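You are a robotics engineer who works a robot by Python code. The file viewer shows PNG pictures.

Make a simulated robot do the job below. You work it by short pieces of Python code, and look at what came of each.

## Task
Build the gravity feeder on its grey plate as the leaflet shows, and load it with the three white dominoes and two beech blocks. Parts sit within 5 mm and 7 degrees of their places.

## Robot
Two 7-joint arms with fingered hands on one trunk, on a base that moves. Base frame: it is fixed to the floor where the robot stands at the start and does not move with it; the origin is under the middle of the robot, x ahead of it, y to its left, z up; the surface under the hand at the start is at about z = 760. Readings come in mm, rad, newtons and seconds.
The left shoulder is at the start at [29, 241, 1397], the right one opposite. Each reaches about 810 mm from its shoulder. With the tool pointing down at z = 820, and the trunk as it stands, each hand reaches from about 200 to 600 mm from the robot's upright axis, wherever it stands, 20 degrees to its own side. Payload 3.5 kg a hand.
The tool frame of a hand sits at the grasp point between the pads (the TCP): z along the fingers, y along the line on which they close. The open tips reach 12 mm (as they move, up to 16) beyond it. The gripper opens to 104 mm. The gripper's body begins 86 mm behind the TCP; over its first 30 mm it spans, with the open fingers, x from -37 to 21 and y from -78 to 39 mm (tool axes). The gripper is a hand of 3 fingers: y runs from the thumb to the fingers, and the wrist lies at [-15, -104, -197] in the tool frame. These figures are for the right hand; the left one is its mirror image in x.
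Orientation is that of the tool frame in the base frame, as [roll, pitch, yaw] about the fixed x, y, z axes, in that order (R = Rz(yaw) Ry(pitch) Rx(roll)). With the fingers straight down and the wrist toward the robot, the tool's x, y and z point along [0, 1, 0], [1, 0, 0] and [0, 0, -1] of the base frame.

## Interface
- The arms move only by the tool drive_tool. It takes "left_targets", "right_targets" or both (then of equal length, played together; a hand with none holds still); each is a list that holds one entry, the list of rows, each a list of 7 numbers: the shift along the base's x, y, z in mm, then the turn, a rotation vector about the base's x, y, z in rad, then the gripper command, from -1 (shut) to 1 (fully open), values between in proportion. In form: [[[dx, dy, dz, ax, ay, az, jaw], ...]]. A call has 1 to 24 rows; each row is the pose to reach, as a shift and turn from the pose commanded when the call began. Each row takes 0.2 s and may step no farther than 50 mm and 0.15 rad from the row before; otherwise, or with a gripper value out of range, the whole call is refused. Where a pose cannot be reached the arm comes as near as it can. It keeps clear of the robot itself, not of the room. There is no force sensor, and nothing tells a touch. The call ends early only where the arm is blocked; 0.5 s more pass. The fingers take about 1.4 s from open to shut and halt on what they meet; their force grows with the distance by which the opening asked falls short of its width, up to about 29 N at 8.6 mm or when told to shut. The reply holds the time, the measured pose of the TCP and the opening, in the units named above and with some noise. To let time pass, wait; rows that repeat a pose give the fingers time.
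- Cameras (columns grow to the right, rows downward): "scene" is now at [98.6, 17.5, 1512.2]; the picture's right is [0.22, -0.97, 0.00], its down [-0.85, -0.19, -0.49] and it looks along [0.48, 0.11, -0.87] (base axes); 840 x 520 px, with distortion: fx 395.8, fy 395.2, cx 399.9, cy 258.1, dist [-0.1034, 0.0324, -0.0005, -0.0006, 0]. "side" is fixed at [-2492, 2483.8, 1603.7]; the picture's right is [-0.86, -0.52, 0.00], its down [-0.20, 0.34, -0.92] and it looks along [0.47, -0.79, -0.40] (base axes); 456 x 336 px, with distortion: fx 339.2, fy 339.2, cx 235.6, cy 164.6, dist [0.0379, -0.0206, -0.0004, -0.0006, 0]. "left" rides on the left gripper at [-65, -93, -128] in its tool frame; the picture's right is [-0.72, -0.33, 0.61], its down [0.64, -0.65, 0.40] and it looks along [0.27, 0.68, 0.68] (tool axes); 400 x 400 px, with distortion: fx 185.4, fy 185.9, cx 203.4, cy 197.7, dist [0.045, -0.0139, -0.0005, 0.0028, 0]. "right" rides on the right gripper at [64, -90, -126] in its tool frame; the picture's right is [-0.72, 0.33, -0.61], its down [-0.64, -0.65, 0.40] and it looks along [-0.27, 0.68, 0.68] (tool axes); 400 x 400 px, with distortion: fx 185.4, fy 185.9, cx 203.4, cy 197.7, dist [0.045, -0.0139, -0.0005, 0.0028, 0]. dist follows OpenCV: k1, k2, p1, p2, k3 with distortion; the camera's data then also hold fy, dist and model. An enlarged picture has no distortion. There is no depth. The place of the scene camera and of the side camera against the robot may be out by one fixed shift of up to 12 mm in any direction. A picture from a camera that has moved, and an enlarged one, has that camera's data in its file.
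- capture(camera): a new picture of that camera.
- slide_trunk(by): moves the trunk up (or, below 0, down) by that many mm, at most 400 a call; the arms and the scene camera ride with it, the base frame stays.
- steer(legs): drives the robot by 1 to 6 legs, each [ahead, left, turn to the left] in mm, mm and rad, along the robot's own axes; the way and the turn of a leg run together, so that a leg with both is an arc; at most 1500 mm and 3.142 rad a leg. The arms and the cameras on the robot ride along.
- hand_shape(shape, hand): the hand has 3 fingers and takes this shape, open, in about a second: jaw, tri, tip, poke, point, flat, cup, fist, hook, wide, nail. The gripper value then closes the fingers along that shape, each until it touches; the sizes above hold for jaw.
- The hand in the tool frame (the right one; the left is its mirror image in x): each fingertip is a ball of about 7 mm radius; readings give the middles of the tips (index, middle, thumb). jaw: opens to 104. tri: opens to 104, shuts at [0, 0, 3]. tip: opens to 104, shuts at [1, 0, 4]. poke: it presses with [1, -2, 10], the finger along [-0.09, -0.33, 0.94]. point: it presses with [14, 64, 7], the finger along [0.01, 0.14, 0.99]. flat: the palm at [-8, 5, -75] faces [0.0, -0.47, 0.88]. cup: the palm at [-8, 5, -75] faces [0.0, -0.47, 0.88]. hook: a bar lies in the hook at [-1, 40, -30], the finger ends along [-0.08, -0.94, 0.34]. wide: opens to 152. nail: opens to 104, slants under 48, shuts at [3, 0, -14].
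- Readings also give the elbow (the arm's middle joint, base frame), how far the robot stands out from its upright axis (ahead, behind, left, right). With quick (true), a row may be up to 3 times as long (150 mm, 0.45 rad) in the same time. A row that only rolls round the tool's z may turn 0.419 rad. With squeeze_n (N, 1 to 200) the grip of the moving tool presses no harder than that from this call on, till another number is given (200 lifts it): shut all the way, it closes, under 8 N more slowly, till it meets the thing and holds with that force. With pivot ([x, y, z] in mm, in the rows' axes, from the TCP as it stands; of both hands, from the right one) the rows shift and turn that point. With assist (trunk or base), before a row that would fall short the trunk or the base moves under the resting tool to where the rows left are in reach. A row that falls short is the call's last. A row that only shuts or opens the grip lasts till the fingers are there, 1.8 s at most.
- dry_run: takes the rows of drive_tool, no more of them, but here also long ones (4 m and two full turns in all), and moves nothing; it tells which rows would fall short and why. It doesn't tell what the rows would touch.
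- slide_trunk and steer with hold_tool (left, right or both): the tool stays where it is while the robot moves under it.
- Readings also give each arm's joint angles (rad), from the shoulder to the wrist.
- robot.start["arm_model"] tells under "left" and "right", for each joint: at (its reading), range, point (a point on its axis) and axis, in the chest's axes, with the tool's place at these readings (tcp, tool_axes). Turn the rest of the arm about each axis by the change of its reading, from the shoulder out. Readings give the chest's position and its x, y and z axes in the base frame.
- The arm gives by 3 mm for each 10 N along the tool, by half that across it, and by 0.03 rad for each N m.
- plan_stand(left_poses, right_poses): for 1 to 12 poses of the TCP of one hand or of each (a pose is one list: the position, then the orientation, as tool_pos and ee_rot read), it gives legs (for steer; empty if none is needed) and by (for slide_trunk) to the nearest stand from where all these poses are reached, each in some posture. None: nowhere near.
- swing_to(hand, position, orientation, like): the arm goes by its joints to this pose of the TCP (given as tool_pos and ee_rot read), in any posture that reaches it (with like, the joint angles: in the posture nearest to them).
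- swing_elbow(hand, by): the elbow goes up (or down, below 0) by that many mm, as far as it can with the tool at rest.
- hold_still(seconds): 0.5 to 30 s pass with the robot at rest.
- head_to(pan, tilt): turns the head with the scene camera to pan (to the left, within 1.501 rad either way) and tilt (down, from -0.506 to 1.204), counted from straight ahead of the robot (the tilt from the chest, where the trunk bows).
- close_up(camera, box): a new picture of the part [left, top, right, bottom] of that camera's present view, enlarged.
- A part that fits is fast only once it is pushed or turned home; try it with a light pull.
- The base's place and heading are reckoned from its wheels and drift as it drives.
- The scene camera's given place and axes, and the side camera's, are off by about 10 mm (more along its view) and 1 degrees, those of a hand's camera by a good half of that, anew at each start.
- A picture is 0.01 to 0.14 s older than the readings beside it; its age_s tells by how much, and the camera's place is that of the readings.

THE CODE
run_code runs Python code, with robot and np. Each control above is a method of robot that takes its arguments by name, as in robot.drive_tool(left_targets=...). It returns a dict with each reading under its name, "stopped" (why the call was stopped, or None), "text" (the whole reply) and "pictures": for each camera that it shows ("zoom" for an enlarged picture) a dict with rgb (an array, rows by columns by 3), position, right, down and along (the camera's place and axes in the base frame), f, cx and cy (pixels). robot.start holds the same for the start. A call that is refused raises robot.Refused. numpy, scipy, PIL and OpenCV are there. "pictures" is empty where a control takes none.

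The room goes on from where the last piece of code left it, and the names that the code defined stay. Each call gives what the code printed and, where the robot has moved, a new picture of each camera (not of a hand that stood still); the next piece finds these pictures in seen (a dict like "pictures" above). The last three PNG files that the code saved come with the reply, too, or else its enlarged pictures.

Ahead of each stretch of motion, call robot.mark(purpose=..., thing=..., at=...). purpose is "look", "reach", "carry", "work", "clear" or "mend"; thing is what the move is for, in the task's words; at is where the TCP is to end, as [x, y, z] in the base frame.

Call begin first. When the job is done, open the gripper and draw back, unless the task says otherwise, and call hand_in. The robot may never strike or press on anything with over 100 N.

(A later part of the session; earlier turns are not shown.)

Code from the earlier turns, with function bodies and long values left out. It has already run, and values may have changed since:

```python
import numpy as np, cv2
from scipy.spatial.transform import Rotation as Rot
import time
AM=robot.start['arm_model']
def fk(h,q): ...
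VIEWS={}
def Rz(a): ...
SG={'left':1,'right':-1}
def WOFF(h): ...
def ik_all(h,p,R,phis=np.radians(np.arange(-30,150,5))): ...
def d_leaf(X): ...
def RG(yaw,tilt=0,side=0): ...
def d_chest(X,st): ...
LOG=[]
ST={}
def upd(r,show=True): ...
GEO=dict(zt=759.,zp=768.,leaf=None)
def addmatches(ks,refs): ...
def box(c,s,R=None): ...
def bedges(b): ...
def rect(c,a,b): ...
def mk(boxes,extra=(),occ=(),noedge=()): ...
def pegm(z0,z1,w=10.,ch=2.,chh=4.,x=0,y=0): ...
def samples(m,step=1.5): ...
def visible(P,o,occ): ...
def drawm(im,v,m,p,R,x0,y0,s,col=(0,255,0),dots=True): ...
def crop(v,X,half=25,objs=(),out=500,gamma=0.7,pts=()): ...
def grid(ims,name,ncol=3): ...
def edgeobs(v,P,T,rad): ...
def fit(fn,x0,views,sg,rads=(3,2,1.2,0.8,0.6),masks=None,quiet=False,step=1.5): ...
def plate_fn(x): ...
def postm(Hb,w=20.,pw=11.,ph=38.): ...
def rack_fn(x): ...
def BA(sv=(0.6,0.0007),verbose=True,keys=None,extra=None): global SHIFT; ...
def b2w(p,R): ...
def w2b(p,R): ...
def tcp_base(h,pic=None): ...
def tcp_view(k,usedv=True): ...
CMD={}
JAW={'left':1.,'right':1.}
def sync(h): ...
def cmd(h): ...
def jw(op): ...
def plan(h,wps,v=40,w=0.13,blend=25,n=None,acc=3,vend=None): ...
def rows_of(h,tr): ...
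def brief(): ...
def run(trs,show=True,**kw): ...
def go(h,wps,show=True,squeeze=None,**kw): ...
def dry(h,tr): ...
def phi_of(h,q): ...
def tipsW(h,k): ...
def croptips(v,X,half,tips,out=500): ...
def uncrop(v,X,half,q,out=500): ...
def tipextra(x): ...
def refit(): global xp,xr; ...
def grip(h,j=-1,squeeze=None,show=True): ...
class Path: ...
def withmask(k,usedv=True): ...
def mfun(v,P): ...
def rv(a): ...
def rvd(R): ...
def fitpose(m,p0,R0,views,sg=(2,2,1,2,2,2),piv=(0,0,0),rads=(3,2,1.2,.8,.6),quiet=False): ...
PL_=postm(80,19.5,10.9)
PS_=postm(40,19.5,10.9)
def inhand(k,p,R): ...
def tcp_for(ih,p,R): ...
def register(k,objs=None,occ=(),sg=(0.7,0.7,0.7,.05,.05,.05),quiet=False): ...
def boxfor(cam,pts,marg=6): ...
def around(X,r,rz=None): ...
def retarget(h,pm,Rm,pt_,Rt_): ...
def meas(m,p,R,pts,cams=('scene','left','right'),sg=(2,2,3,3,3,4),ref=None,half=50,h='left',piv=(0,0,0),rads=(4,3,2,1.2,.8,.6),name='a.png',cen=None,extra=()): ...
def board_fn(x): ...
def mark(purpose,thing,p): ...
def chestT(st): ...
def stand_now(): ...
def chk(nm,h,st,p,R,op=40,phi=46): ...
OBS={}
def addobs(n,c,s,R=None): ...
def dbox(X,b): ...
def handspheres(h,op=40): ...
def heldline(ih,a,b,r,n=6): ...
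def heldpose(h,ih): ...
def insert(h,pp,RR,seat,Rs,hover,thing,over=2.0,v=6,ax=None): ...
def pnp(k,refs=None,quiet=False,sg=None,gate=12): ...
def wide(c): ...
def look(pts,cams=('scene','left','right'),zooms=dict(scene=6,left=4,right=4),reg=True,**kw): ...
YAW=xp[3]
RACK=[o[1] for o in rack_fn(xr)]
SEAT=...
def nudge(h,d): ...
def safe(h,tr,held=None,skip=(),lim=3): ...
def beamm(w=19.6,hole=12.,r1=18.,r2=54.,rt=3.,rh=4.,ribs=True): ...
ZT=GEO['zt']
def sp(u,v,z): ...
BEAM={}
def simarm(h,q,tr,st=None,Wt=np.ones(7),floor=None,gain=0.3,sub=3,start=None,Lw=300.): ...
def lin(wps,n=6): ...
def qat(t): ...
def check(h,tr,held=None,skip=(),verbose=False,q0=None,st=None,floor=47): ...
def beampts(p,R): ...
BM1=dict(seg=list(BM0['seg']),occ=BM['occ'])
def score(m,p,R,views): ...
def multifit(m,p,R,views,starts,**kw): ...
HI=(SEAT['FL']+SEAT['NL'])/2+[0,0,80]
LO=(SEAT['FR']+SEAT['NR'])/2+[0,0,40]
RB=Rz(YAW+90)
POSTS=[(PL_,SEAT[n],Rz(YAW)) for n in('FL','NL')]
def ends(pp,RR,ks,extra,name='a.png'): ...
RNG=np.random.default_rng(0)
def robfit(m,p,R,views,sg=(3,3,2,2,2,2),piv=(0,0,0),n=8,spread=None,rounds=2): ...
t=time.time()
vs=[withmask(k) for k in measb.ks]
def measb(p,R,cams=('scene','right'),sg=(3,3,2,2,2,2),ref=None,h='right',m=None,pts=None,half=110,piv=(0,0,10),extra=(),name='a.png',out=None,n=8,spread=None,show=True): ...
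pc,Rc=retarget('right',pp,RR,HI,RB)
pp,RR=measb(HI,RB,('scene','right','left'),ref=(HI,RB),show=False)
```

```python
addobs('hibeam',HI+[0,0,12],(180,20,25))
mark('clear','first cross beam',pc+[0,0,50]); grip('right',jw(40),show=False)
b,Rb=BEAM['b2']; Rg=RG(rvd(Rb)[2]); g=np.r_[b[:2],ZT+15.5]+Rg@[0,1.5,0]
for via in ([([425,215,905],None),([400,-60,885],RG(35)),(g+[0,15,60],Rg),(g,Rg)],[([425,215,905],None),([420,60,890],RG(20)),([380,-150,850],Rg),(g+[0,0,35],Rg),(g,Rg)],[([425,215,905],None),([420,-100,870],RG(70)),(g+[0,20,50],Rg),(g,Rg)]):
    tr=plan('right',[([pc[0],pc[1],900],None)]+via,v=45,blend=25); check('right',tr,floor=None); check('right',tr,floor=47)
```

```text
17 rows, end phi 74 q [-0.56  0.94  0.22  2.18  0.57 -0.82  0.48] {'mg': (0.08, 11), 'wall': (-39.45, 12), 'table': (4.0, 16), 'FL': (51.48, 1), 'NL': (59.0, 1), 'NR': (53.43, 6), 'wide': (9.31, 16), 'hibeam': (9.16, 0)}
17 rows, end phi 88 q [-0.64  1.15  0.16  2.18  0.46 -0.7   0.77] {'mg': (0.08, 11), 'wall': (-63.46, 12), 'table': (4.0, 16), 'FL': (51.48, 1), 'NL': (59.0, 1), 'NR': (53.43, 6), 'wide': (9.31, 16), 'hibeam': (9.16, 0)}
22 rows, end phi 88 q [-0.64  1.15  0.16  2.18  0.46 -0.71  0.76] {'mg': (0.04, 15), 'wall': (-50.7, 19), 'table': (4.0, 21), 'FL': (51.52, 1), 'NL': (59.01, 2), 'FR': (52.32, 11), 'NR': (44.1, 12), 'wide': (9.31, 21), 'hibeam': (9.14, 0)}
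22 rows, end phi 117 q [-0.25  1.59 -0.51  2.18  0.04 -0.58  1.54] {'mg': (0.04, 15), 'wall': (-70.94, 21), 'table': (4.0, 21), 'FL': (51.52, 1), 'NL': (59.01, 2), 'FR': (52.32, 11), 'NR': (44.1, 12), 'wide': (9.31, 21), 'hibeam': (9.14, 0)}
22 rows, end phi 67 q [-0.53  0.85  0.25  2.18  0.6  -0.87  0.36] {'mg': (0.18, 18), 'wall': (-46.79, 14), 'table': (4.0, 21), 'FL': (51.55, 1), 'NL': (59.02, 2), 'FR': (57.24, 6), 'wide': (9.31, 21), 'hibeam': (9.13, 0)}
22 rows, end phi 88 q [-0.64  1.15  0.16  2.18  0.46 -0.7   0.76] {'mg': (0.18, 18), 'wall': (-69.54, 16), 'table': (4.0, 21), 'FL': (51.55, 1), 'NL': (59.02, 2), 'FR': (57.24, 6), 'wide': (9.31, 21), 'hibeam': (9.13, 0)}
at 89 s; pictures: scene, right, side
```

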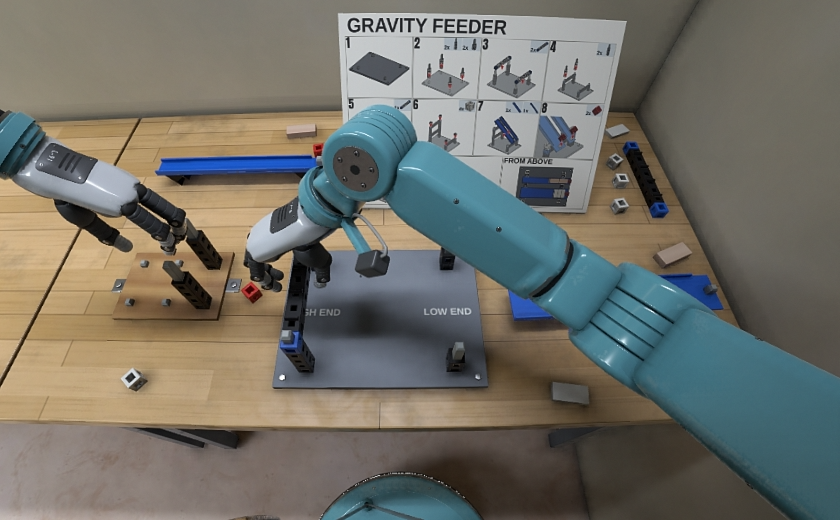

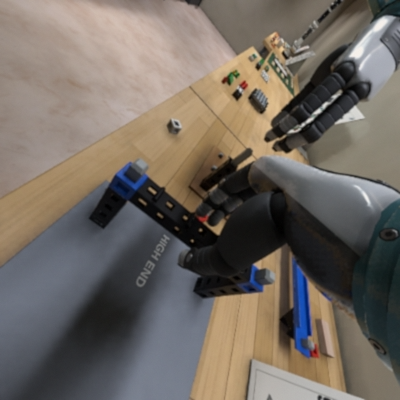

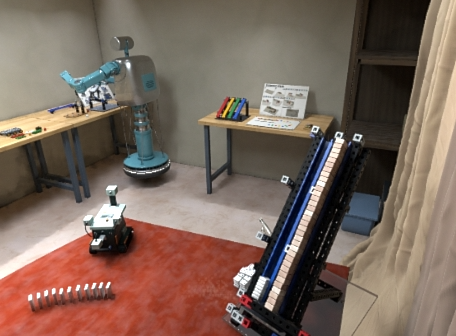

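```python
def qR(t): return np.array([L for L in LOG if L['time_s']==t][0]['right_joint angles'])
print([(L['time_s'],round(phi_of('right',L['right_joint angles']))) for L in LOG if L['time_s']>69])
for a,b_,w in [(69.6,73.3,[(450,-129,900,65),(525,-175,860,-9),(530,-175,775,-9)]),(76.7,80.0,[(530,-175,775,-9),(537,-90,775,-3)]),(80.0,84.2,[(537,-90,775,-3),(537,-90,805,-3),(520,-70,900,10),(450,150,932,75),(426,253,927,89),(426,253,909,89)])]:
    print(round(phi_of('right',qR(b_))),[round(phi_of('right',q)) for q in simarm('right',qR(a),lin(w,4),floor=None)])
def jointpath(h,qa,qb,n=16,st=None):
    c,Rc=chestT(st or stand_now()); out=[]
    for t in np.linspace(0,1,n):
        p,R,_,_=fk(h,qa+(qb-qa)*t); out.append((c+Rc@p,Rc@R,JAW[h]))
    return out,np.array([qa+(qb-qa)*t for t in np.linspace(0,1,n)])
def check(h,tr,held=None,skip=(),verbose=False,q0=None,st=None,floor=None,Qs=None,quiet=False):
    st=st or stand_now(); c,Rc=chestT(st); worst={}
    def put(k,v,i):
        if k not in worst or v<worst[k][0]: worst[k]=(round(float(v),2),i)
    if Qs is None: Qs=simarm(h,ST[h+'_joint angles'] if q0 is None else q0,tr,st,floor=floor)
    rg=AM[h]['rng']
    for i,((p,R,j),q) in enumerate(zip(tr,Qs)):
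        op=max(20 if held is not None else 0,(j+1)*52); cs,r=handspheres(h,op); X=p+cs@R.T
        put('reach',581-np.linalg.norm((p+R@WOFF(h)-c)@Rc-[20,240.5*SG[h],0]),i)
        mg=np.minimum(q-rg[:,0],rg[:,1]-q); put('mg',mg.min(),i); P=c+fk(h,q)[2]@Rc.T; S,E,W=P[1],P[3],P[5]; t=np.linspace(0,1,7)[:,None]
        X=np.vstack([X,E+(W-E)*t,S+(E-S)*t[3:]]); rr=np.r_[r,[70,50,48,48,48,48,58],[55,55,55,70]]
        if verbose: print(i,p.round(),q.round(2),E.round(),round(phi_of(h,q)))
        put('chest',(d_chest(X[:-4],st)-rr[:-4]).min(),i)
        if held is not None: X=np.vstack([X,p+np.array(held[0])@R.T]); rr=np.r_[rr,np.full(len(held[0]),held[1])]
        put('wall',(X[:,1]+412-rr).min(),i); put('leaf',(d_leaf(X)-rr).min(),i); put('back',(903-X[:,0]-rr).min(),i); put('table',np.where(X[:,0]>230,X[:,2]-GEO['zt']-rr,999).min(),i)
        for n,b in OBS.items():
            if n not in skip: put(n,(dbox(X,b)-rr).min(),i)
    if not quiet: print(len(tr),'rows, end phi',round(phi_of(h,Qs[-1])),'q',Qs[-1].round(2),{k:v for k,v in worst.items() if v[0]<60})
    check.q=Qs[-1]; check.worst=worst
def ikq(h,p,R,phi,st=None):
    c,Rc=chestT(st or stand_now()); o=[a for a in ik_all(h,(np.array(p)-c)@Rc,Rc.T@R,np.radians([phi])) if a['q'][5]<0 and a['q'][1]<1.57]; return o[0]['q'] if o else None
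up=plan('right',[([pc[0],pc[1]-10,925],None)],v=35); check('right',up); qa=check.q
for phi in (20,28,35):
    qb=ikq('right',g+[0,0,80],Rg,phi); trj,Qs=jointpath('right',qa,qb); check('right',trj,Qs=Qs,verbose=phi==28)
    check('right',[(g+[0,0,z],Rg,jw(40)) for z in(60,40,20,0)],q0=qb)
```

```text
[(69.6, 48), (73.3, 37), (75.2, 37), (76.7, 37), (78.5, 32), (80.0, 32), (84.2, 43), (85.8, 43), (87.4, 43), (88.9, 43)]
37 [47, 45, 42, 37, 37, 37, 37, 37]
32 [36, 35, 33, 32]
43 [32, 32, 32, 32, 33, 33, 33, 34, 34, 35, 35, 36, 36, 36, 36, 36, 36, 36, 36, 36]
4 rows, end phi 43 q [ 1.03 -0.01 -0.93  1.59  1.05 -1.47 -0.36] {'mg': (0.39, 0), 'FL': (51.47, 1), 'NL': (59.64, 1), 'hibeam': (9.18, 0)}
16 rows, end phi 20 q [-0.14  0.29  0.61  2.36  0.66 -1.59 -0.2 ] {'mg': (0.15, 15), 'chest': (58.43, 9), 'FL': (49.37, 3), 'FR': (38.85, 8), 'wide': (37.7, 14), 'hibeam': (40.44, 0)}
4 rows, end phi 19 q [-0.22  0.19  0.54  2.18  0.58 -1.32 -0.35] {'mg': (0.19, 0), 'table': (4.0, 3), 'wide': (9.31, 3)}
0 [427. 242. 925.] [ 1.03 -0.01 -0.93  1.59  1.05 -1.47 -0.36] [ 322.  -87. 1007.] 43
1 [432. 230. 927.] [ 0.95  0.02 -0.83  1.64  1.03 -1.47 -0.35] [308. -97. 988.] 38
2 [439. 213. 927.] [ 0.86  0.05 -0.73  1.69  1.   -1.47 -0.33] [ 293. -107.  971.] 32
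3 [447. 192. 924.] [ 0.78  0.07 -0.63  1.74  0.98 -1.47 -0.31] [ 276. -117.  955.] 27
4 [455. 166. 918.] [ 0.7   0.1  -0.53  1.79  0.96 -1.48 -0.29] [ 257. -128.  941.] 23
5 [461. 136. 910.] [ 0.61  0.13 -0.43  1.85  0.93 -1.48 -0.27] [ 237. -138.  928.] 20
6 [465. 103. 901.] [ 0.53  0.15 -0.33  1.9   0.91 -1.48 -0.26] [ 216. -149.  917.] 17
7 [466.  66. 889.] [ 0.45  0.18 -0.23  1.95  0.89 -1.48 -0.24] [ 193. -160.  909.] 15
8 [464.  27. 878.] [ 0.37  0.21 -0.13  2.    0.86 -1.49 -0.22] [ 170. -170.  902.] 14
9 [458. -14. 867.] [ 0.28  0.24 -0.03  2.05  0.84 -1.49 -0.2 ] [ 146. -181.  898.] 14
10 [448. -57. 857.] [ 0.2   0.26  0.07  2.1   0.81 -1.49 -0.19] [ 122. -191.  895.] 15
11 [ 434. -100.  849.] [ 0.12  0.29  0.17  2.16  0.79 -1.49 -0.17] [  98. -202.  896.] 16
12 [ 417. -143.  844.] [ 0.03  0.32  0.27  2.21  0.77 -1.5  -0.15] [  73. -212.  899.] 18
13 [ 397. -185.  844.] [-0.05  0.34  0.37  2.26  0.74 -1.5  -0.13] [  49. -222.  904.] 21
14 [ 375. -226.  847.] [-0.13  0.37  0.47  2.31  0.72 -1.5  -0.11] [  26. -232.  911.] 24
15 [ 351. -264.  855.] [-0.22  0.4   0.57  2.36  0.7  -1.5  -0.1 ] [   4. -241.  921.] 28
16 rows, end phi 28 q [-0.22  0.4   0.57  2.36  0.7  -1.5  -0.1 ] {'mg': (0.15, 15), 'FL': (44.98, 3), 'FR': (21.18, 8), 'wide': (30.41, 13), 'hibeam': (40.44, 0)}
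4 rows, end phi 27 q [-0.28  0.29  0.48  2.18  0.61 -1.25 -0.24] {'mg': (0.19, 0), 'table': (4.0, 3), 'wide': (9.31, 3)}
16 rows, end phi 35 q [-0.28  0.49  0.54  2.36  0.73 -1.43 -0.01] {'mg': (0.15, 15), 'FL': (42.77, 3), 'FR': (12.6, 8), 'wide': (22.62, 12), 'hibeam': (38.53, 2)}
4 rows, end phi 34 q [-0.33  0.39  0.43  2.18  0.62 -1.18 -0.14] {'mg': (0.19, 0), 'table': (4.0, 3), 'wide': (9.31, 3)}
at 89 s; pictures: none, as the robot has not moved
```

```python
def swing(h,p,R,phi,held=None,skip=(),lim=8):
    qb=ikq(h,p,R,phi); trj,Qs=jointpath(h,np.array(ST[h+'_joint angles']),qb); check(h,trj,held,skip,Qs=Qs)
    bad={k:v for k,v in check.worst.items() if (v[0]<lim if k not in('mg','reach') else v[0]<0.02)}
    if bad: raise RuntimeError(('unsafe',bad))
    pb,Rb=w2b(p,R); r=upd(robot.swing_to(hand=h,position=pb.tolist(),orientation=Rot.from_matrix(Rb).as_euler('xyz').tolist(),like=qb.tolist()),False)
    CMD[h]=(pb,Rb); brief(); print('phi',phi_of(h,ST[h+'_joint angles']),ST['stands out']); return r
run({'right':up},False)
mark('reach','second cross beam',g)
swing('right',g+[0,0,100],Rg,25)
```

```text
16 rows, end phi 25 q [-0.16  0.39  0.6   2.4   0.72 -1.6  -0.1 ] {'mg': (0.12, 15), 'FL': (50.38, 3), 'FR': (36.7, 8), 'wide': (50.68, 13), 'hibeam': (40.29, 0)}
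left cmd [438.53 419.72 932.  ] err [-0.06  2.28  0.  ] [-0.2   0.17 -0.09] w 38.7 tips [[-5.7, 28.2, 3.5], [12.3, 27.7, 4.2], [0.7, -29.2, 2.8]] q [ 0.79  1.06 -0.54  1.79  1.78 -1.5  -1.05] elb [ 200.  628. 1072.]
right cmd [ 351.75 -264.04  875.28] err [ 0.38 -0.55  0.22] [ 0.06 -0.03 -0.18] w 36.9 tips [[6.2, 27.7, 3.7], [-11.4, 26.5, 4.4], [0.6, -28.6, 3.1]] q [-0.17  0.4   0.6   2.4   0.72 -1.59 -0.09] elb [  19. -241.  920.]
t 92.9 chest [  58.84  129.57 1186.8 ] stopped None
phi 25.639872600098492 [492.0, 240.0, 571.0, 459.0]
at 93 s; pictures: scene, right, side
```

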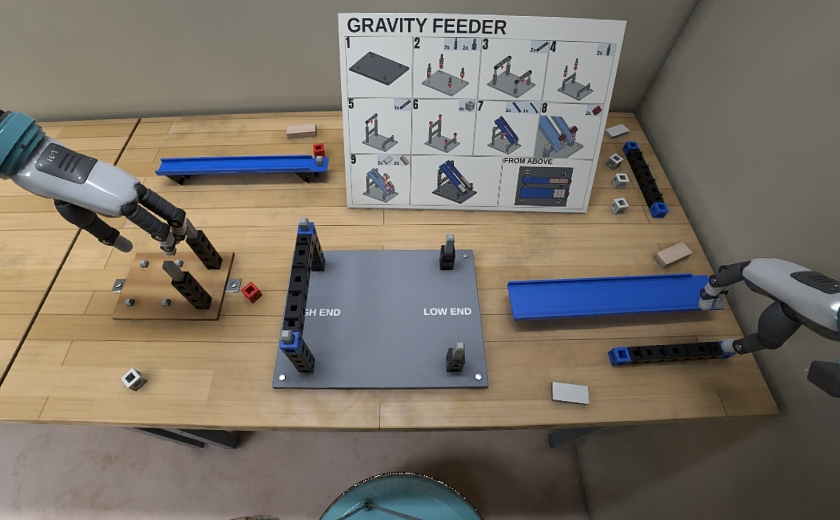

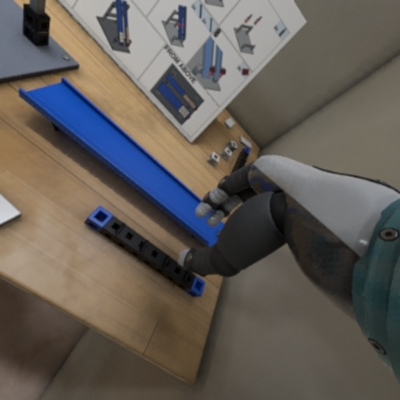

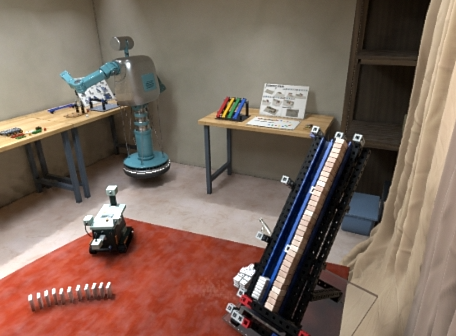

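```python
pp,RR=measb(*BEAM['b2'],('scene','right'),sg=(2,2,.3,.3,.3,1),n=2,name='b.png')
BEAM['b2']=(pp,RR)
k=measb.ks[1]; nudge('right',(tcp_view(k)[0]-cmd('right')[0])*0.8)
Rg=RG(rvd(RR)[2]); g=np.r_[pp[:2],ZT+15.5]+Rg@[0,1.8,0]
tr=plan('right',[(g,Rg,jw(33))],v=28); safe('right',tr); run({'right':tr},False)
grip('right',squeeze=6)
pp,RR=measb(*BEAM['b2'],('scene','right'),sg=(3,3,.5,1,1,2),n=4)
```

```text
pnp sw91 1800 [ 0.05  0.08 -0.14  0.   -0.01 -0.  ] sd [0.13 0.12 0.1 ] med 0.17
pnp rw93 1542 [-0.07 -0.68  0.76 -0.02  0.03  0.02] sd [0.08 0.1  0.16] med 0.18
scores [939, 939, 934, 933]
part-ref [-0.32 -0.12  0.39] [ 0.01 -0.11  0.  ]
tcp-cmd [ 0.99 -1.15 -0.69] inhand [  1.    -2.74 114.59] [-0.02 -0.14  0.21]
6 rows, end phi 25 q [-0.26  0.26  0.5   2.18  0.6  -1.27 -0.27] {'mg': (0.13, 0), 'table': (4.0, 5), 'wide': (12.14, 5)}
left cmd [438.53 419.72 932.  ] err [0.04 2.27 0.  ] [-0.2   0.17 -0.09] w 38.7 tips [[-5.7, 28.2, 3.5], [12.3, 27.7, 4.2], [0.7, -29.2, 2.8]] q [ 0.8   1.06 -0.54  1.79  1.78 -1.5  -1.05] elb [ 200.  628. 1072.]
right cmd [ 351.73 -264.15  775.28] err [0.1  0.31 0.32] [ 0.06 -0.03 -0.18] w 13.7 tips [[7.1, 12.8, 4.9], [-11.6, 14.1, 3.9], [0.5, -18.0, 3.5]] q [-0.27  0.27  0.49  2.19  0.6  -1.26 -0.26] elb [ -12. -203.  910.]
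t 96.0 chest [  58.84  129.57 1186.8 ] stopped None
pnp sw95 1800 [ 0.05  0.04 -0.26  0.   -0.01  0.  ] sd [0.13 0.12 0.1 ] med 0.17
pnp rw97 1022 [ 0.17 -0.07  1.21  0.01  0.01 -0.01] sd [0.04 0.08 0.09] med 0.25
scores [673, 663, 650, 642, 618, 501, 376, 202]
part-ref [-1.12 -0.16  0.18] [0.13 1.16 1.76]
tcp-cmd [ 0.42  0.8  -0.21] inhand [-0.93 -3.33 14.89] [0.17 0.95 1.91]
at 96 s; pictures: scene, right, side, b.png, a.png
```

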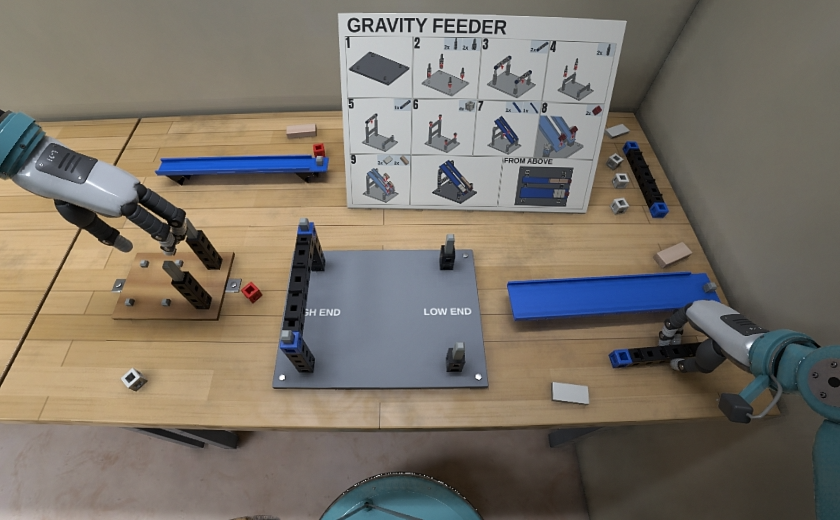

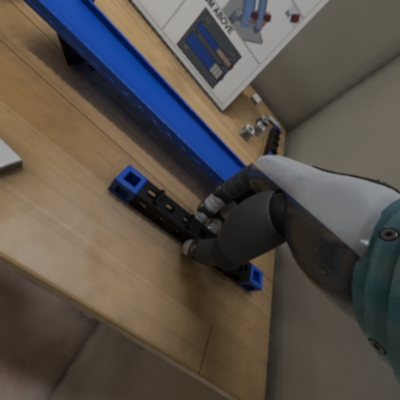

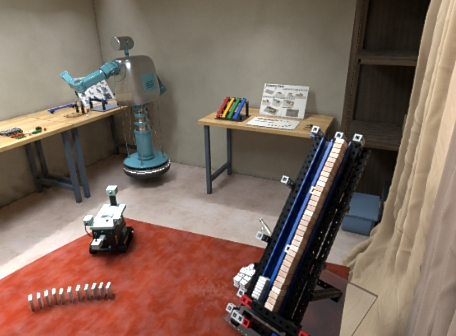

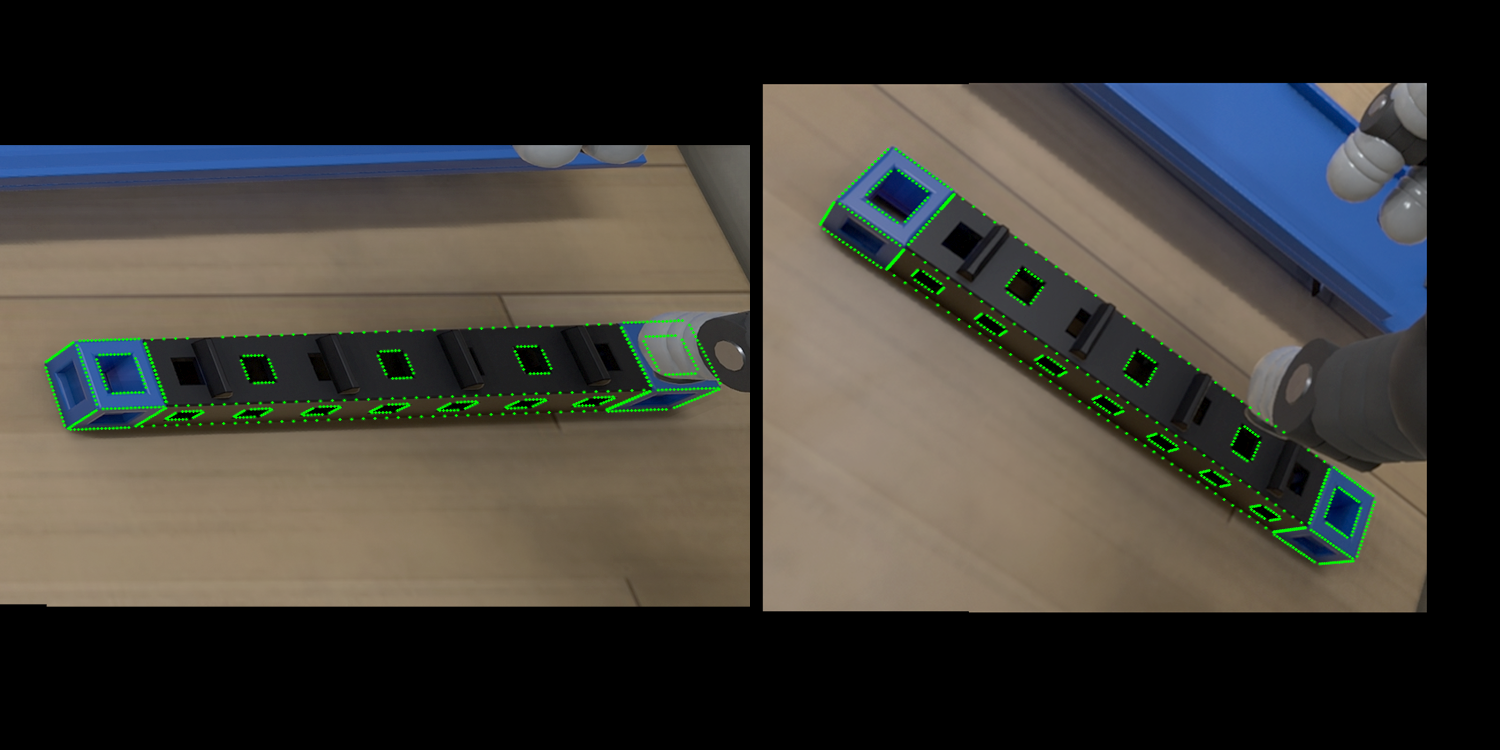

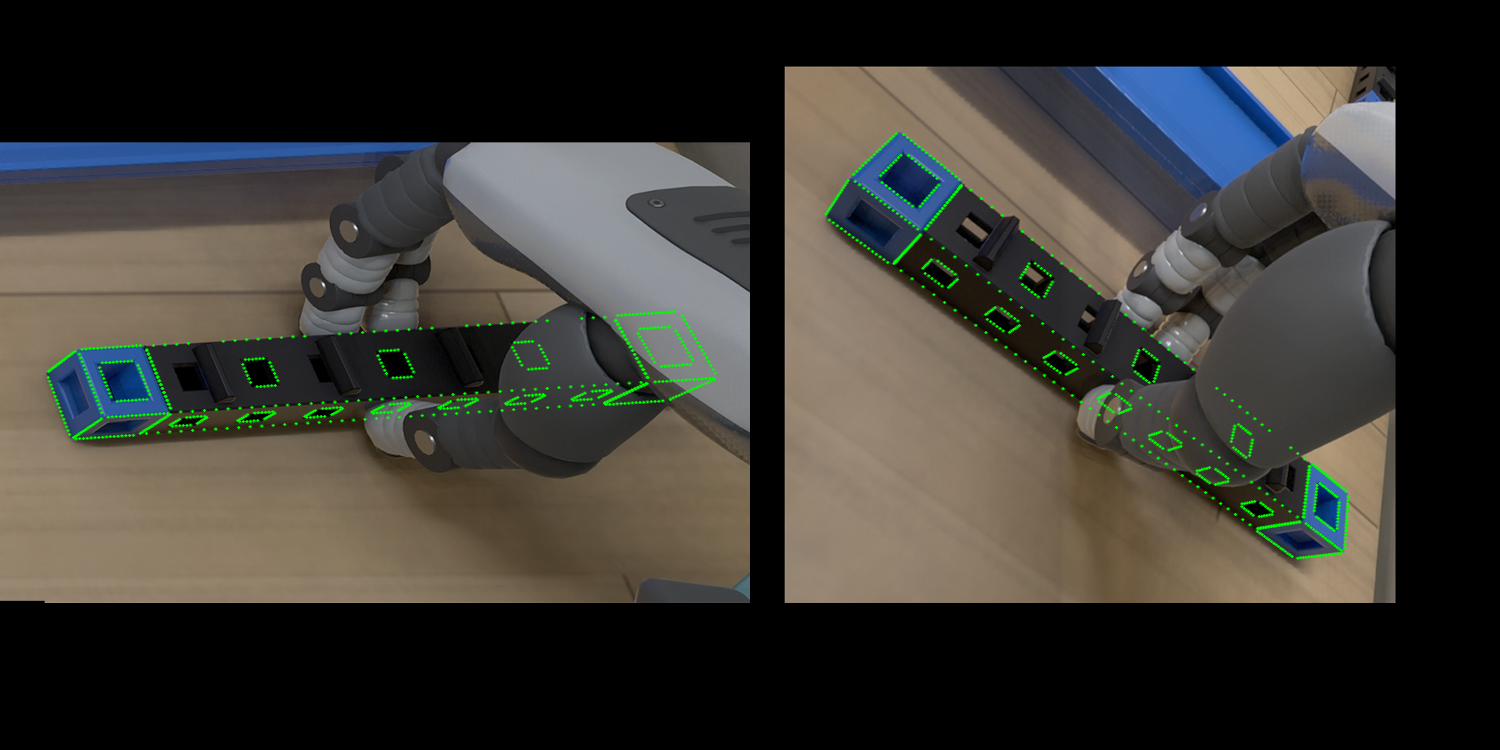

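```python
IHR=measb.ih
ph,Rh=tcp_for(IHR,LO+[0,0,44.5],RB)
p0,R0=cmd('right')
tr=plan('right',[(p0+[0,0,62],R0),([385,-170,880],RG(25)),([420,10,888],RG(82)),(ph+[0,0,14],Rh),(ph,Rh)],v=[25,40,45,35,14],blend=[15,40,30,8])
safe('right',tr,heldline(IHR,(0,-82,10),(0,82,10),12,12),lim=2)
mark('carry','second cross beam',ph-[0,0,44.5]); run({'right':tr})
pe,Re=heldpose('right',IHR)
POSTS=[(PS_,SEAT[n],Rz(YAW)) for n in('FR','NR')]
pp,RR=measb(pe,Re,('scene','right','left'),ref=(LO,RB),show=False); ends(pp,RR,measb.ks,POSTS)
```

```text
18 rows, end phi 27 q [ 0.58  0.28 -0.44  1.92  1.03 -1.7  -0.73] {'mg': (0.14, 6), 'wall': (52.94, 0), 'table': (6.47, 0), 'FR': (4.5, 17), 'NR': (4.5, 17), 'wide': (18.36, 0)}
left cmd [438.53 419.72 932.  ] err [0.14 2.26 0.  ] [-0.2   0.17 -0.09] w 38.7 tips [[-5.7, 28.2, 3.5], [12.3, 27.7, 4.2], [0.7, -29.2, 2.8]] q [ 0.8   1.06 -0.54  1.79  1.78 -1.5  -1.05] elb [ 202.  625. 1072.]
right cmd [422.86  53.96 868.71] err [-2.05  2.63  1.09] [-0.17  0.1   0.02] w 12.5 tips [[6.7, 11.6, 5.7], [-11.6, 14.1, 3.9], [-0.4, -18.0, 3.4]] q [ 0.59  0.29 -0.46  1.93  1.03 -1.69 -0.71] elb [ 228. -188.  932.]
t 99.9 chest [  58.95  129.66 1186.8 ] stopped None
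pnp sw99 1800 [ 0.08  0.06 -0.14  0.   -0.    0.  ] sd [0.13 0.12 0.1 ] med 0.17
pnp rw101 1546 [-0.74 -0.15  1.05  0.01 -0.06 -0.02] sd [0.1  0.09 0.1 ] med 0.18
pnp lw103 753 [-1.6  -1.59 -0.9  -0.02 -0.1   0.03] sd [0.17 0.19 0.15] med 0.25
scores [1046, 1046, 1046, 1046, 1045, 1045, 1044, 1044, 1043, 1043]
part-ref [-0.56  2.93 43.73] [ 0.46 -0.49  0.35]
tcp-cmd [-0.44  2.69 -0.2 ] inhand [-0.78 -3.07 15.46] [-0.27  0.36  2.22]
at 100 s; pictures: scene, right, side, a.png
```

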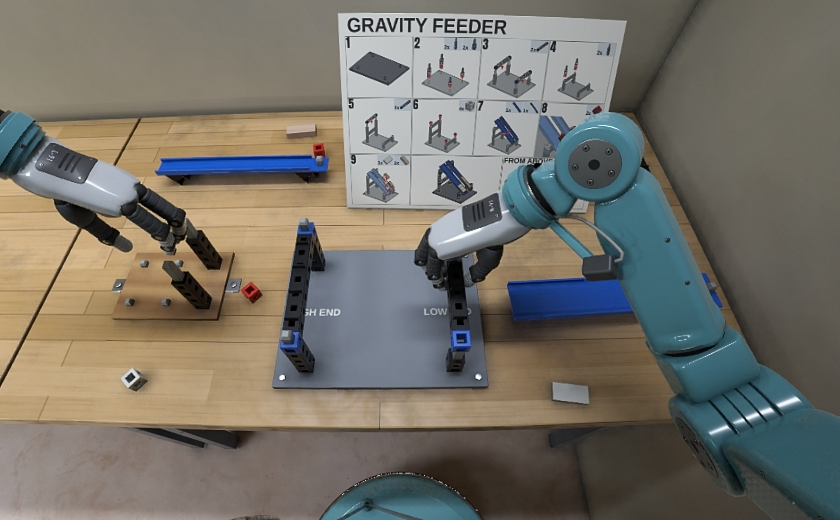

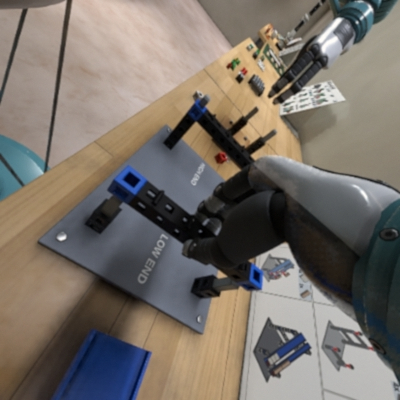

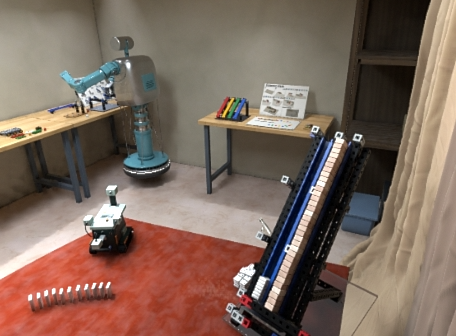

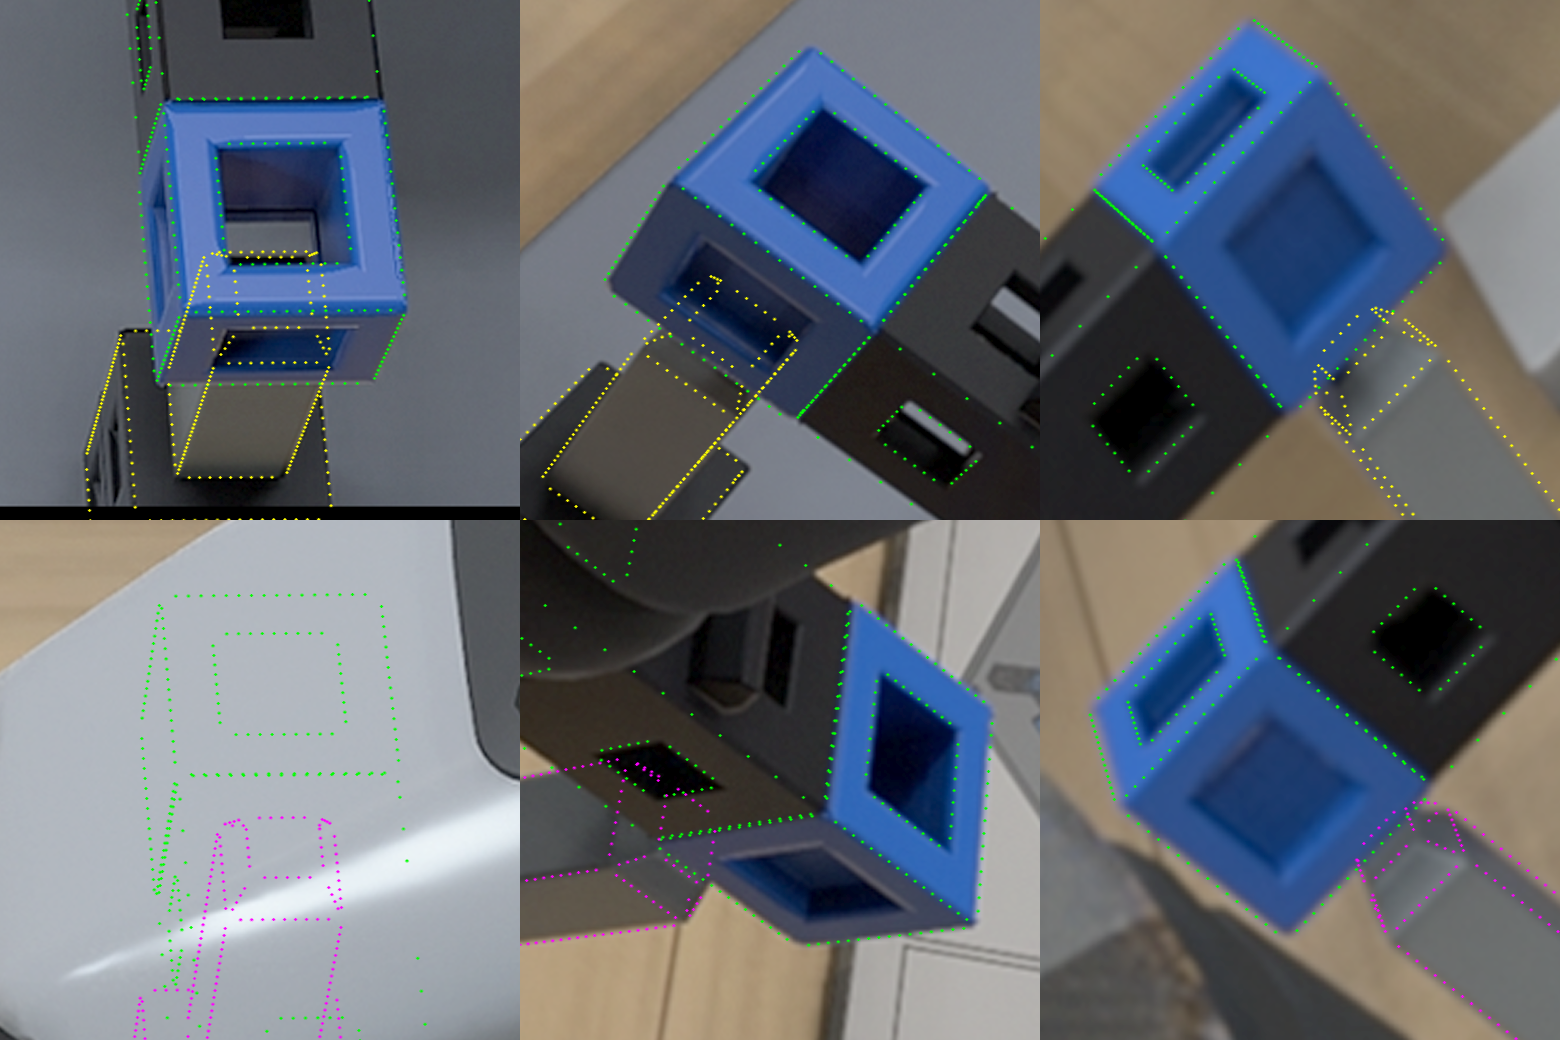

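```python
def beamdown(h,pp,RR,seat,Rs,posts,thing,cams=('scene','right','left')):
    pc,Rc=retarget(h,pp,RR,seat,Rs); mark('work',thing,pc)
    go(h,[(pc+[0,0,41],Rc),(pc+[0,0,29],Rc)],v=[2,4],w=0.02,blend=1,acc=1,show=False)
    pp,RR=measb(seat+[0,0,29],Rs,cams,ref=(seat,Rs),show=False,h=h); ends(pp,RR,measb.ks,posts,'b.png')
    e=pp-seat; a=rvd(RR@Rs.T)
    if not(np.hypot(*e[:2])<2 and e[2]<31 and abs(a).max()<2.5): print('NOT ENGAGED'); return pp,RR,pc,Rc
    pc,Rc=retarget(h,pp,RR,seat,Rs)
    go(h,[(pc+[0,0,25],Rc),(pc+[0,0,-1.5],Rc)],v=[3,6],w=0.02,blend=1,acc=2)
    pp,RR=measb(seat,Rs,cams,ref=(seat,Rs),show=False,h=h); ends(pp,RR,measb.ks,posts); return pp,RR,pc,Rc
pp,RR,pc,Rc=beamdown('right',pp,RR,LO,RB,POSTS,'second cross beam onto the short posts')
```

```text
pnp sw105 1800 [ 0.07  0.02 -0.2   0.01 -0.01  0.  ] sd [0.13 0.12 0.1 ] med 0.18
pnp rw107 1465 [-0.51 -0.79  0.13 -0.04 -0.01 -0.05] sd [0.1  0.09 0.09] med 0.19
pnp lw109 752 [-1.54 -1.48 -0.96 -0.02 -0.1   0.04] sd [0.18 0.21 0.15] med 0.27
scores [1112, 1112, 1111, 1111, 1111, 1111, 1110, 1109, 1101, 945]
part-ref [-0.32 -0.71 29.11] [-1.42 -0.26 -1.61]
tcp-cmd [-0.38  2.19 -0.33] inhand [-0.37 -3.31 15.25] [-0.37  1.8   0.59]
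left cmd [438.53 419.72 932.  ] err [-0.06  2.28  0.2 ] [-0.21  0.06 -0.09] w 38.7 tips [[-5.7, 28.2, 3.5], [12.3, 27.7, 4.2], [0.7, -29.2, 2.8]] q [ 0.8   1.06 -0.54  1.79  1.78 -1.5  -1.05] elb [ 200.  626. 1073.]
right cmd [423.92  51.49 823.4 ] err [-0.94  2.5   1.7 ] [-0.01 -0.05 -0.04] w 11.9 tips [[7.6, 13.1, 5.3], [-11.6, 14.1, 3.9], [1.5, -16.8, 2.9]] q [ 0.52  0.3  -0.46  1.83  1.02 -1.6  -0.85] elb [ 210. -188.  921.]
t 103.0 chest [  60.64  129.44 1188.  ] stopped None
pnp sw111 1800 [ 0.15  0.06 -0.18  0.    0.    0.  ] sd [0.13 0.12 0.1 ] med 0.18
pnp rw113 1226 [ 0.06 -1.02  0.48 -0.03  0.06 -0.04] sd [0.1  0.08 0.09] med 0.19
pnp lw115 728 [-1.47 -1.5  -0.95 -0.03 -0.09  0.03] sd [0.19 0.2  0.16] med 0.27
scores [1021, 1021, 1021, 1021, 1020, 1019, 1018, 1017, 1016, 1015]
part-ref [-0.36  0.29 -0.23] [-0.52  0.02 -0.14]
tcp-cmd [-0.97  2.54  1.22] inhand [-0.59 -3.4  15.46] [-0.53  2.41  0.48]
at 103 s; pictures: scene, right, side, b.png, a.png
```

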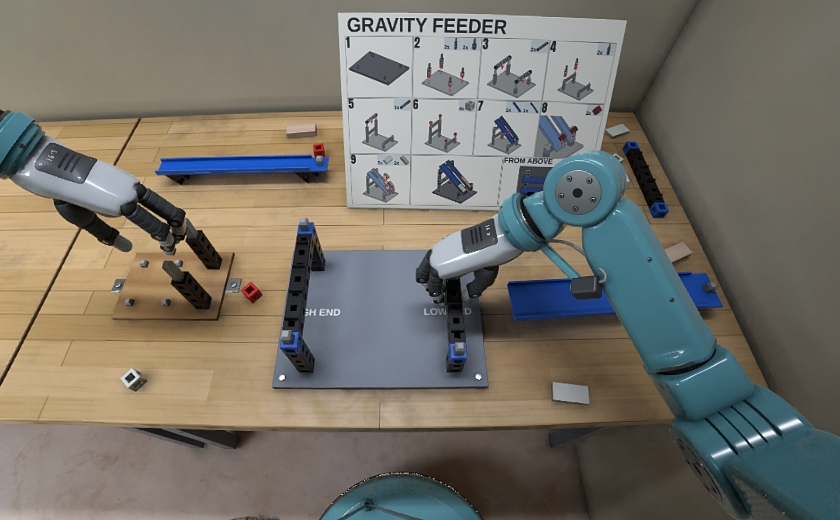

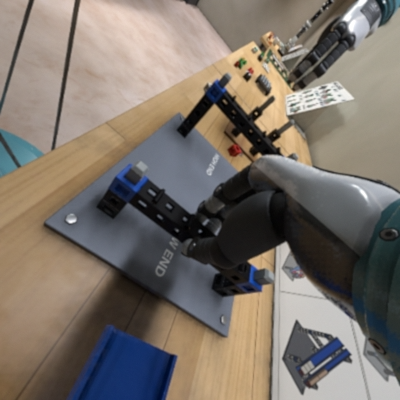

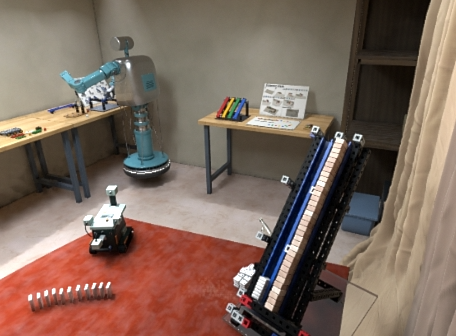

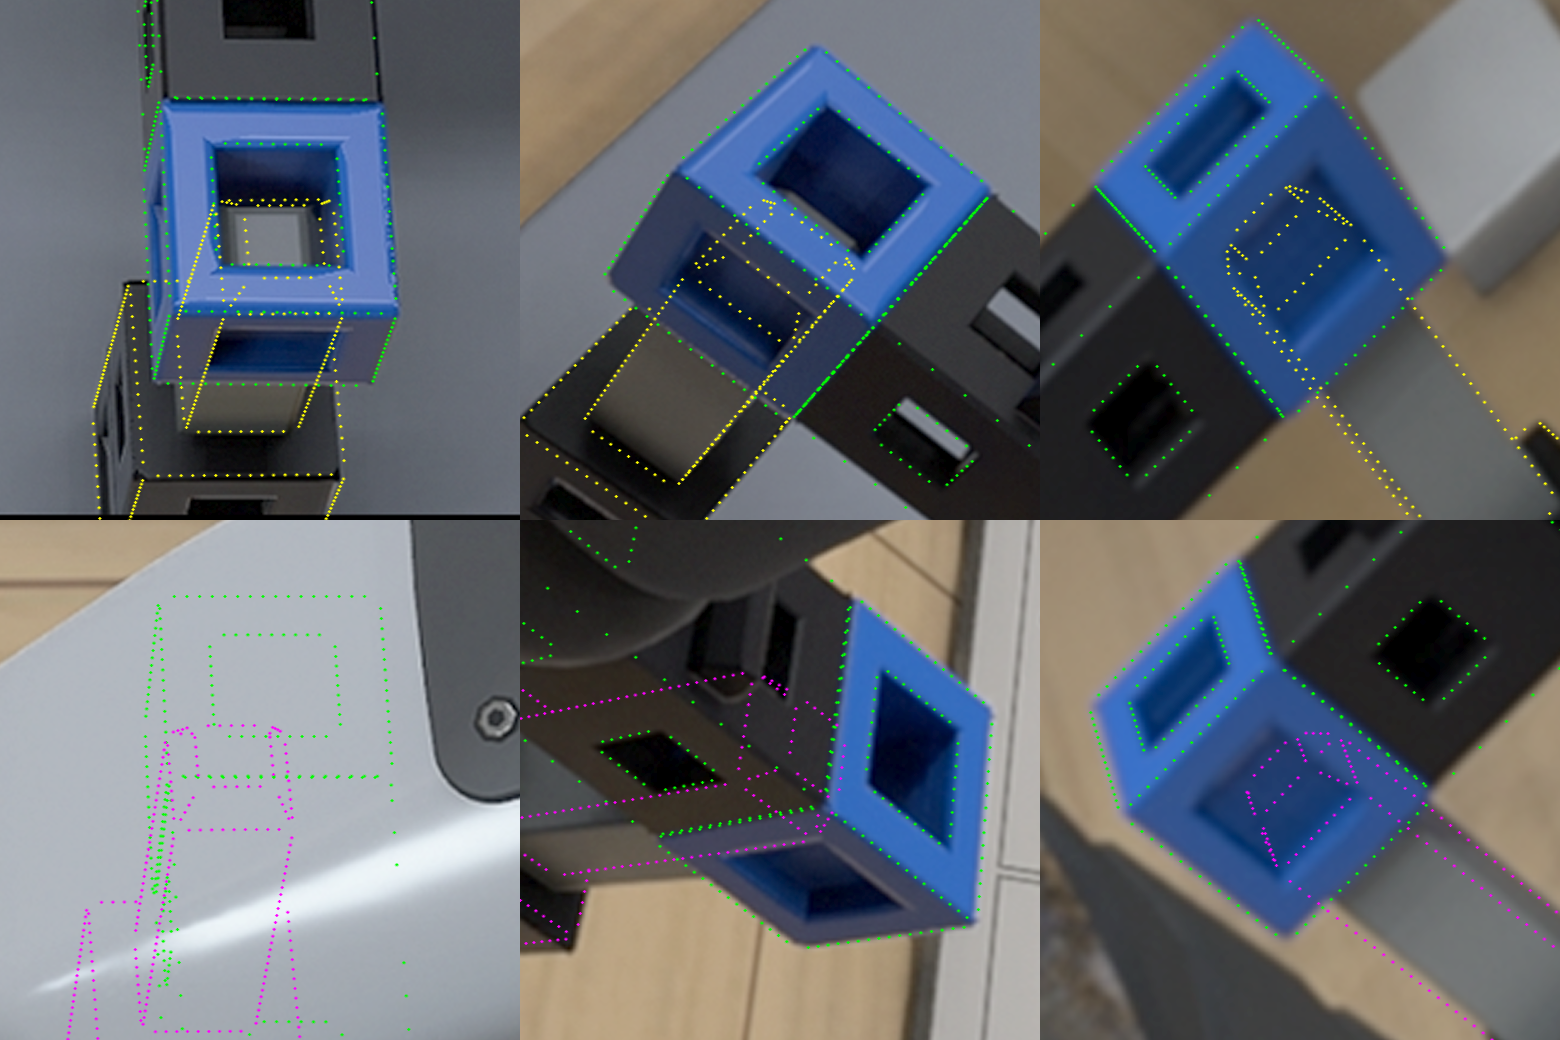

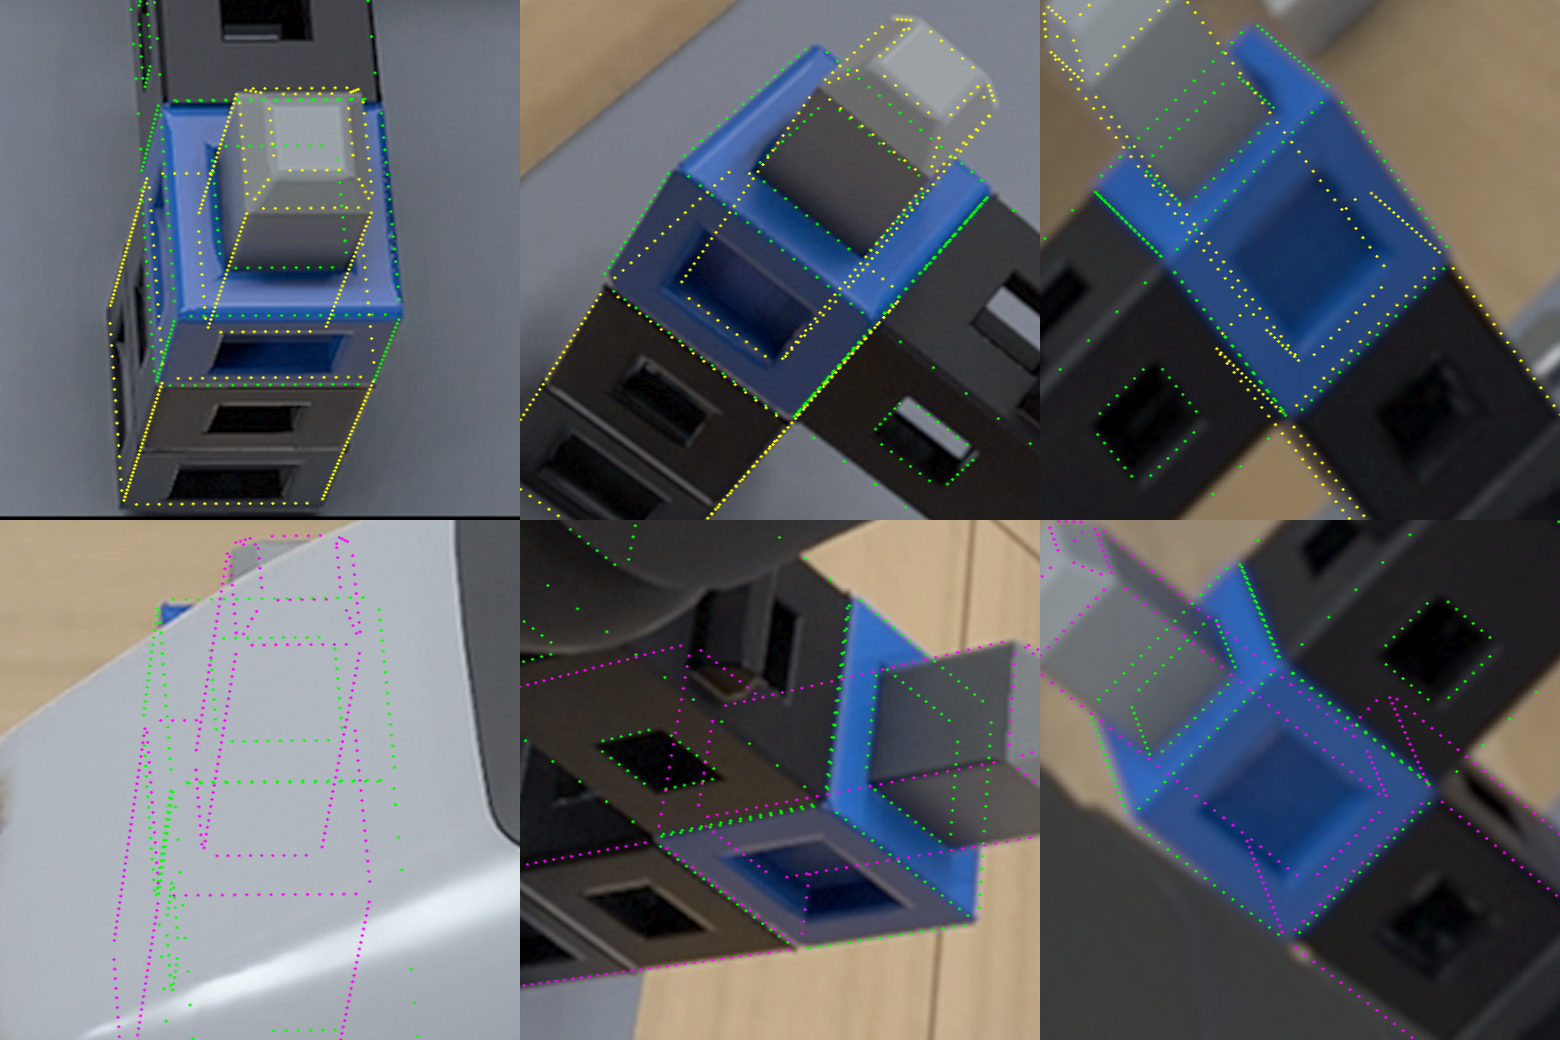

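```python
addobs('lobeam',LO+[0,0,12],(180,20,25))
d=tcp_view(measb.ks[2])[0]-cmd('left')[0]; print(d); nudge('left',d); nudge('right',[-0.6,2.3,-0.2])
mark('clear','second cross beam',pc+[0,0,80]); grip('right',jw(40),show=False)
p0,R0=cmd('right'); tr=plan('right',[(p0+[0,0,45],None),([440,-10,905],RG(80))],v=35,blend=20); safe('right',tr)
Rg=RG(YAW-90); g=RACK[0]+[0,0,64]+Rg@[-2.3,1.5,0]
tl=plan('left',[([g[0],g[1],905],Rg),(g,Rg,jw(36))],v=28,blend=5); safe('left',tl,skip=('rk0',))
mark('reach','third long post',g); run({'left':tl,'right':tr},False)
grip('left',squeeze=7); OBS.pop('rk0')
def postpts(p,H=118): return around(np.array(p)+[0,0,H/2],25,H/2+8)
def measp(m,p,R,cams=('scene','left','right'),sg=(2,2,2,2,2,3),ref=None,H=118,extra=(),h='left',**kw): return measb(p,R,cams,sg=sg,ref=ref,h=h,m=m,pts=postpts(p,H),half=H/2+12,piv=(0,0,H*0.45),extra=extra,**kw)
pp,RR=measp(PL_,RACK[0],Rz(YAW-90),('scene','left'),sg=(1.5,1.5,.5,2,2,2),n=4)
```

```text
[-0.22  0.48  0.14]
6 rows, end phi 28 q [ 0.61  0.39 -0.3   1.98  1.12 -1.77 -0.64] {'mg': (0.24, 5), 'FR': (52.97, 2), 'NR': (59.47, 0), 'wide': (56.05, 0), 'lobeam': (7.44, 0)}
6 rows, end phi 67 q [ 0.64  0.99 -0.61  1.67  1.67 -1.34 -1.23] {'mg': (0.52, 0), 'rk3': (40.06, 5)}
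left cmd [438.52 419.24 831.87] err [ 1.01  0.82 -0.67] [-0.2   0.17 -0.09] w 15.5 tips [[-6.6, 13.1, 3.2], [11.2, 15.3, 4.2], [-0.3, -16.2, 3.0]] q [ 0.64  0.98 -0.6   1.66  1.67 -1.35 -1.23] elb [ 188.  608. 1037.]
right cmd [440. -10. 905.] err [-0.48 -1.34  0.7 ] [-0.17 -0.09  0.09] w 40.2 tips [[6.6, 27.1, 3.8], [-10.5, 26.8, 4.2], [0.4, -27.7, 3.1]] q [ 0.63  0.44 -0.34  1.98  1.15 -1.72 -0.62] elb [ 231. -231.  956.]
t 107.7 chest [  60.74  128.63 1186.1 ] stopped None
pnp sw117 1800 [ 0.11  0.03 -0.17  0.01 -0.01  0.  ] sd [0.13 0.12 0.11] med 0.17
pnp lw119 701 [-0.7  -0.5   0.42  0.08 -0.13  0.05] sd [0.11 0.08 0.08] med 0.28
scores [296, 296, 295, 295, 294, 294, 291, 223]
part-ref [-0.3   0.73  0.51] [ 1.24  0.07 -0.09]
tcp-cmd [0.1  0.14 0.01] inhand [ 1.89 -2.28 63.49] [-0.09  1.4  -0.01]
at 108 s; pictures: scene, right, left, side, a.png
```

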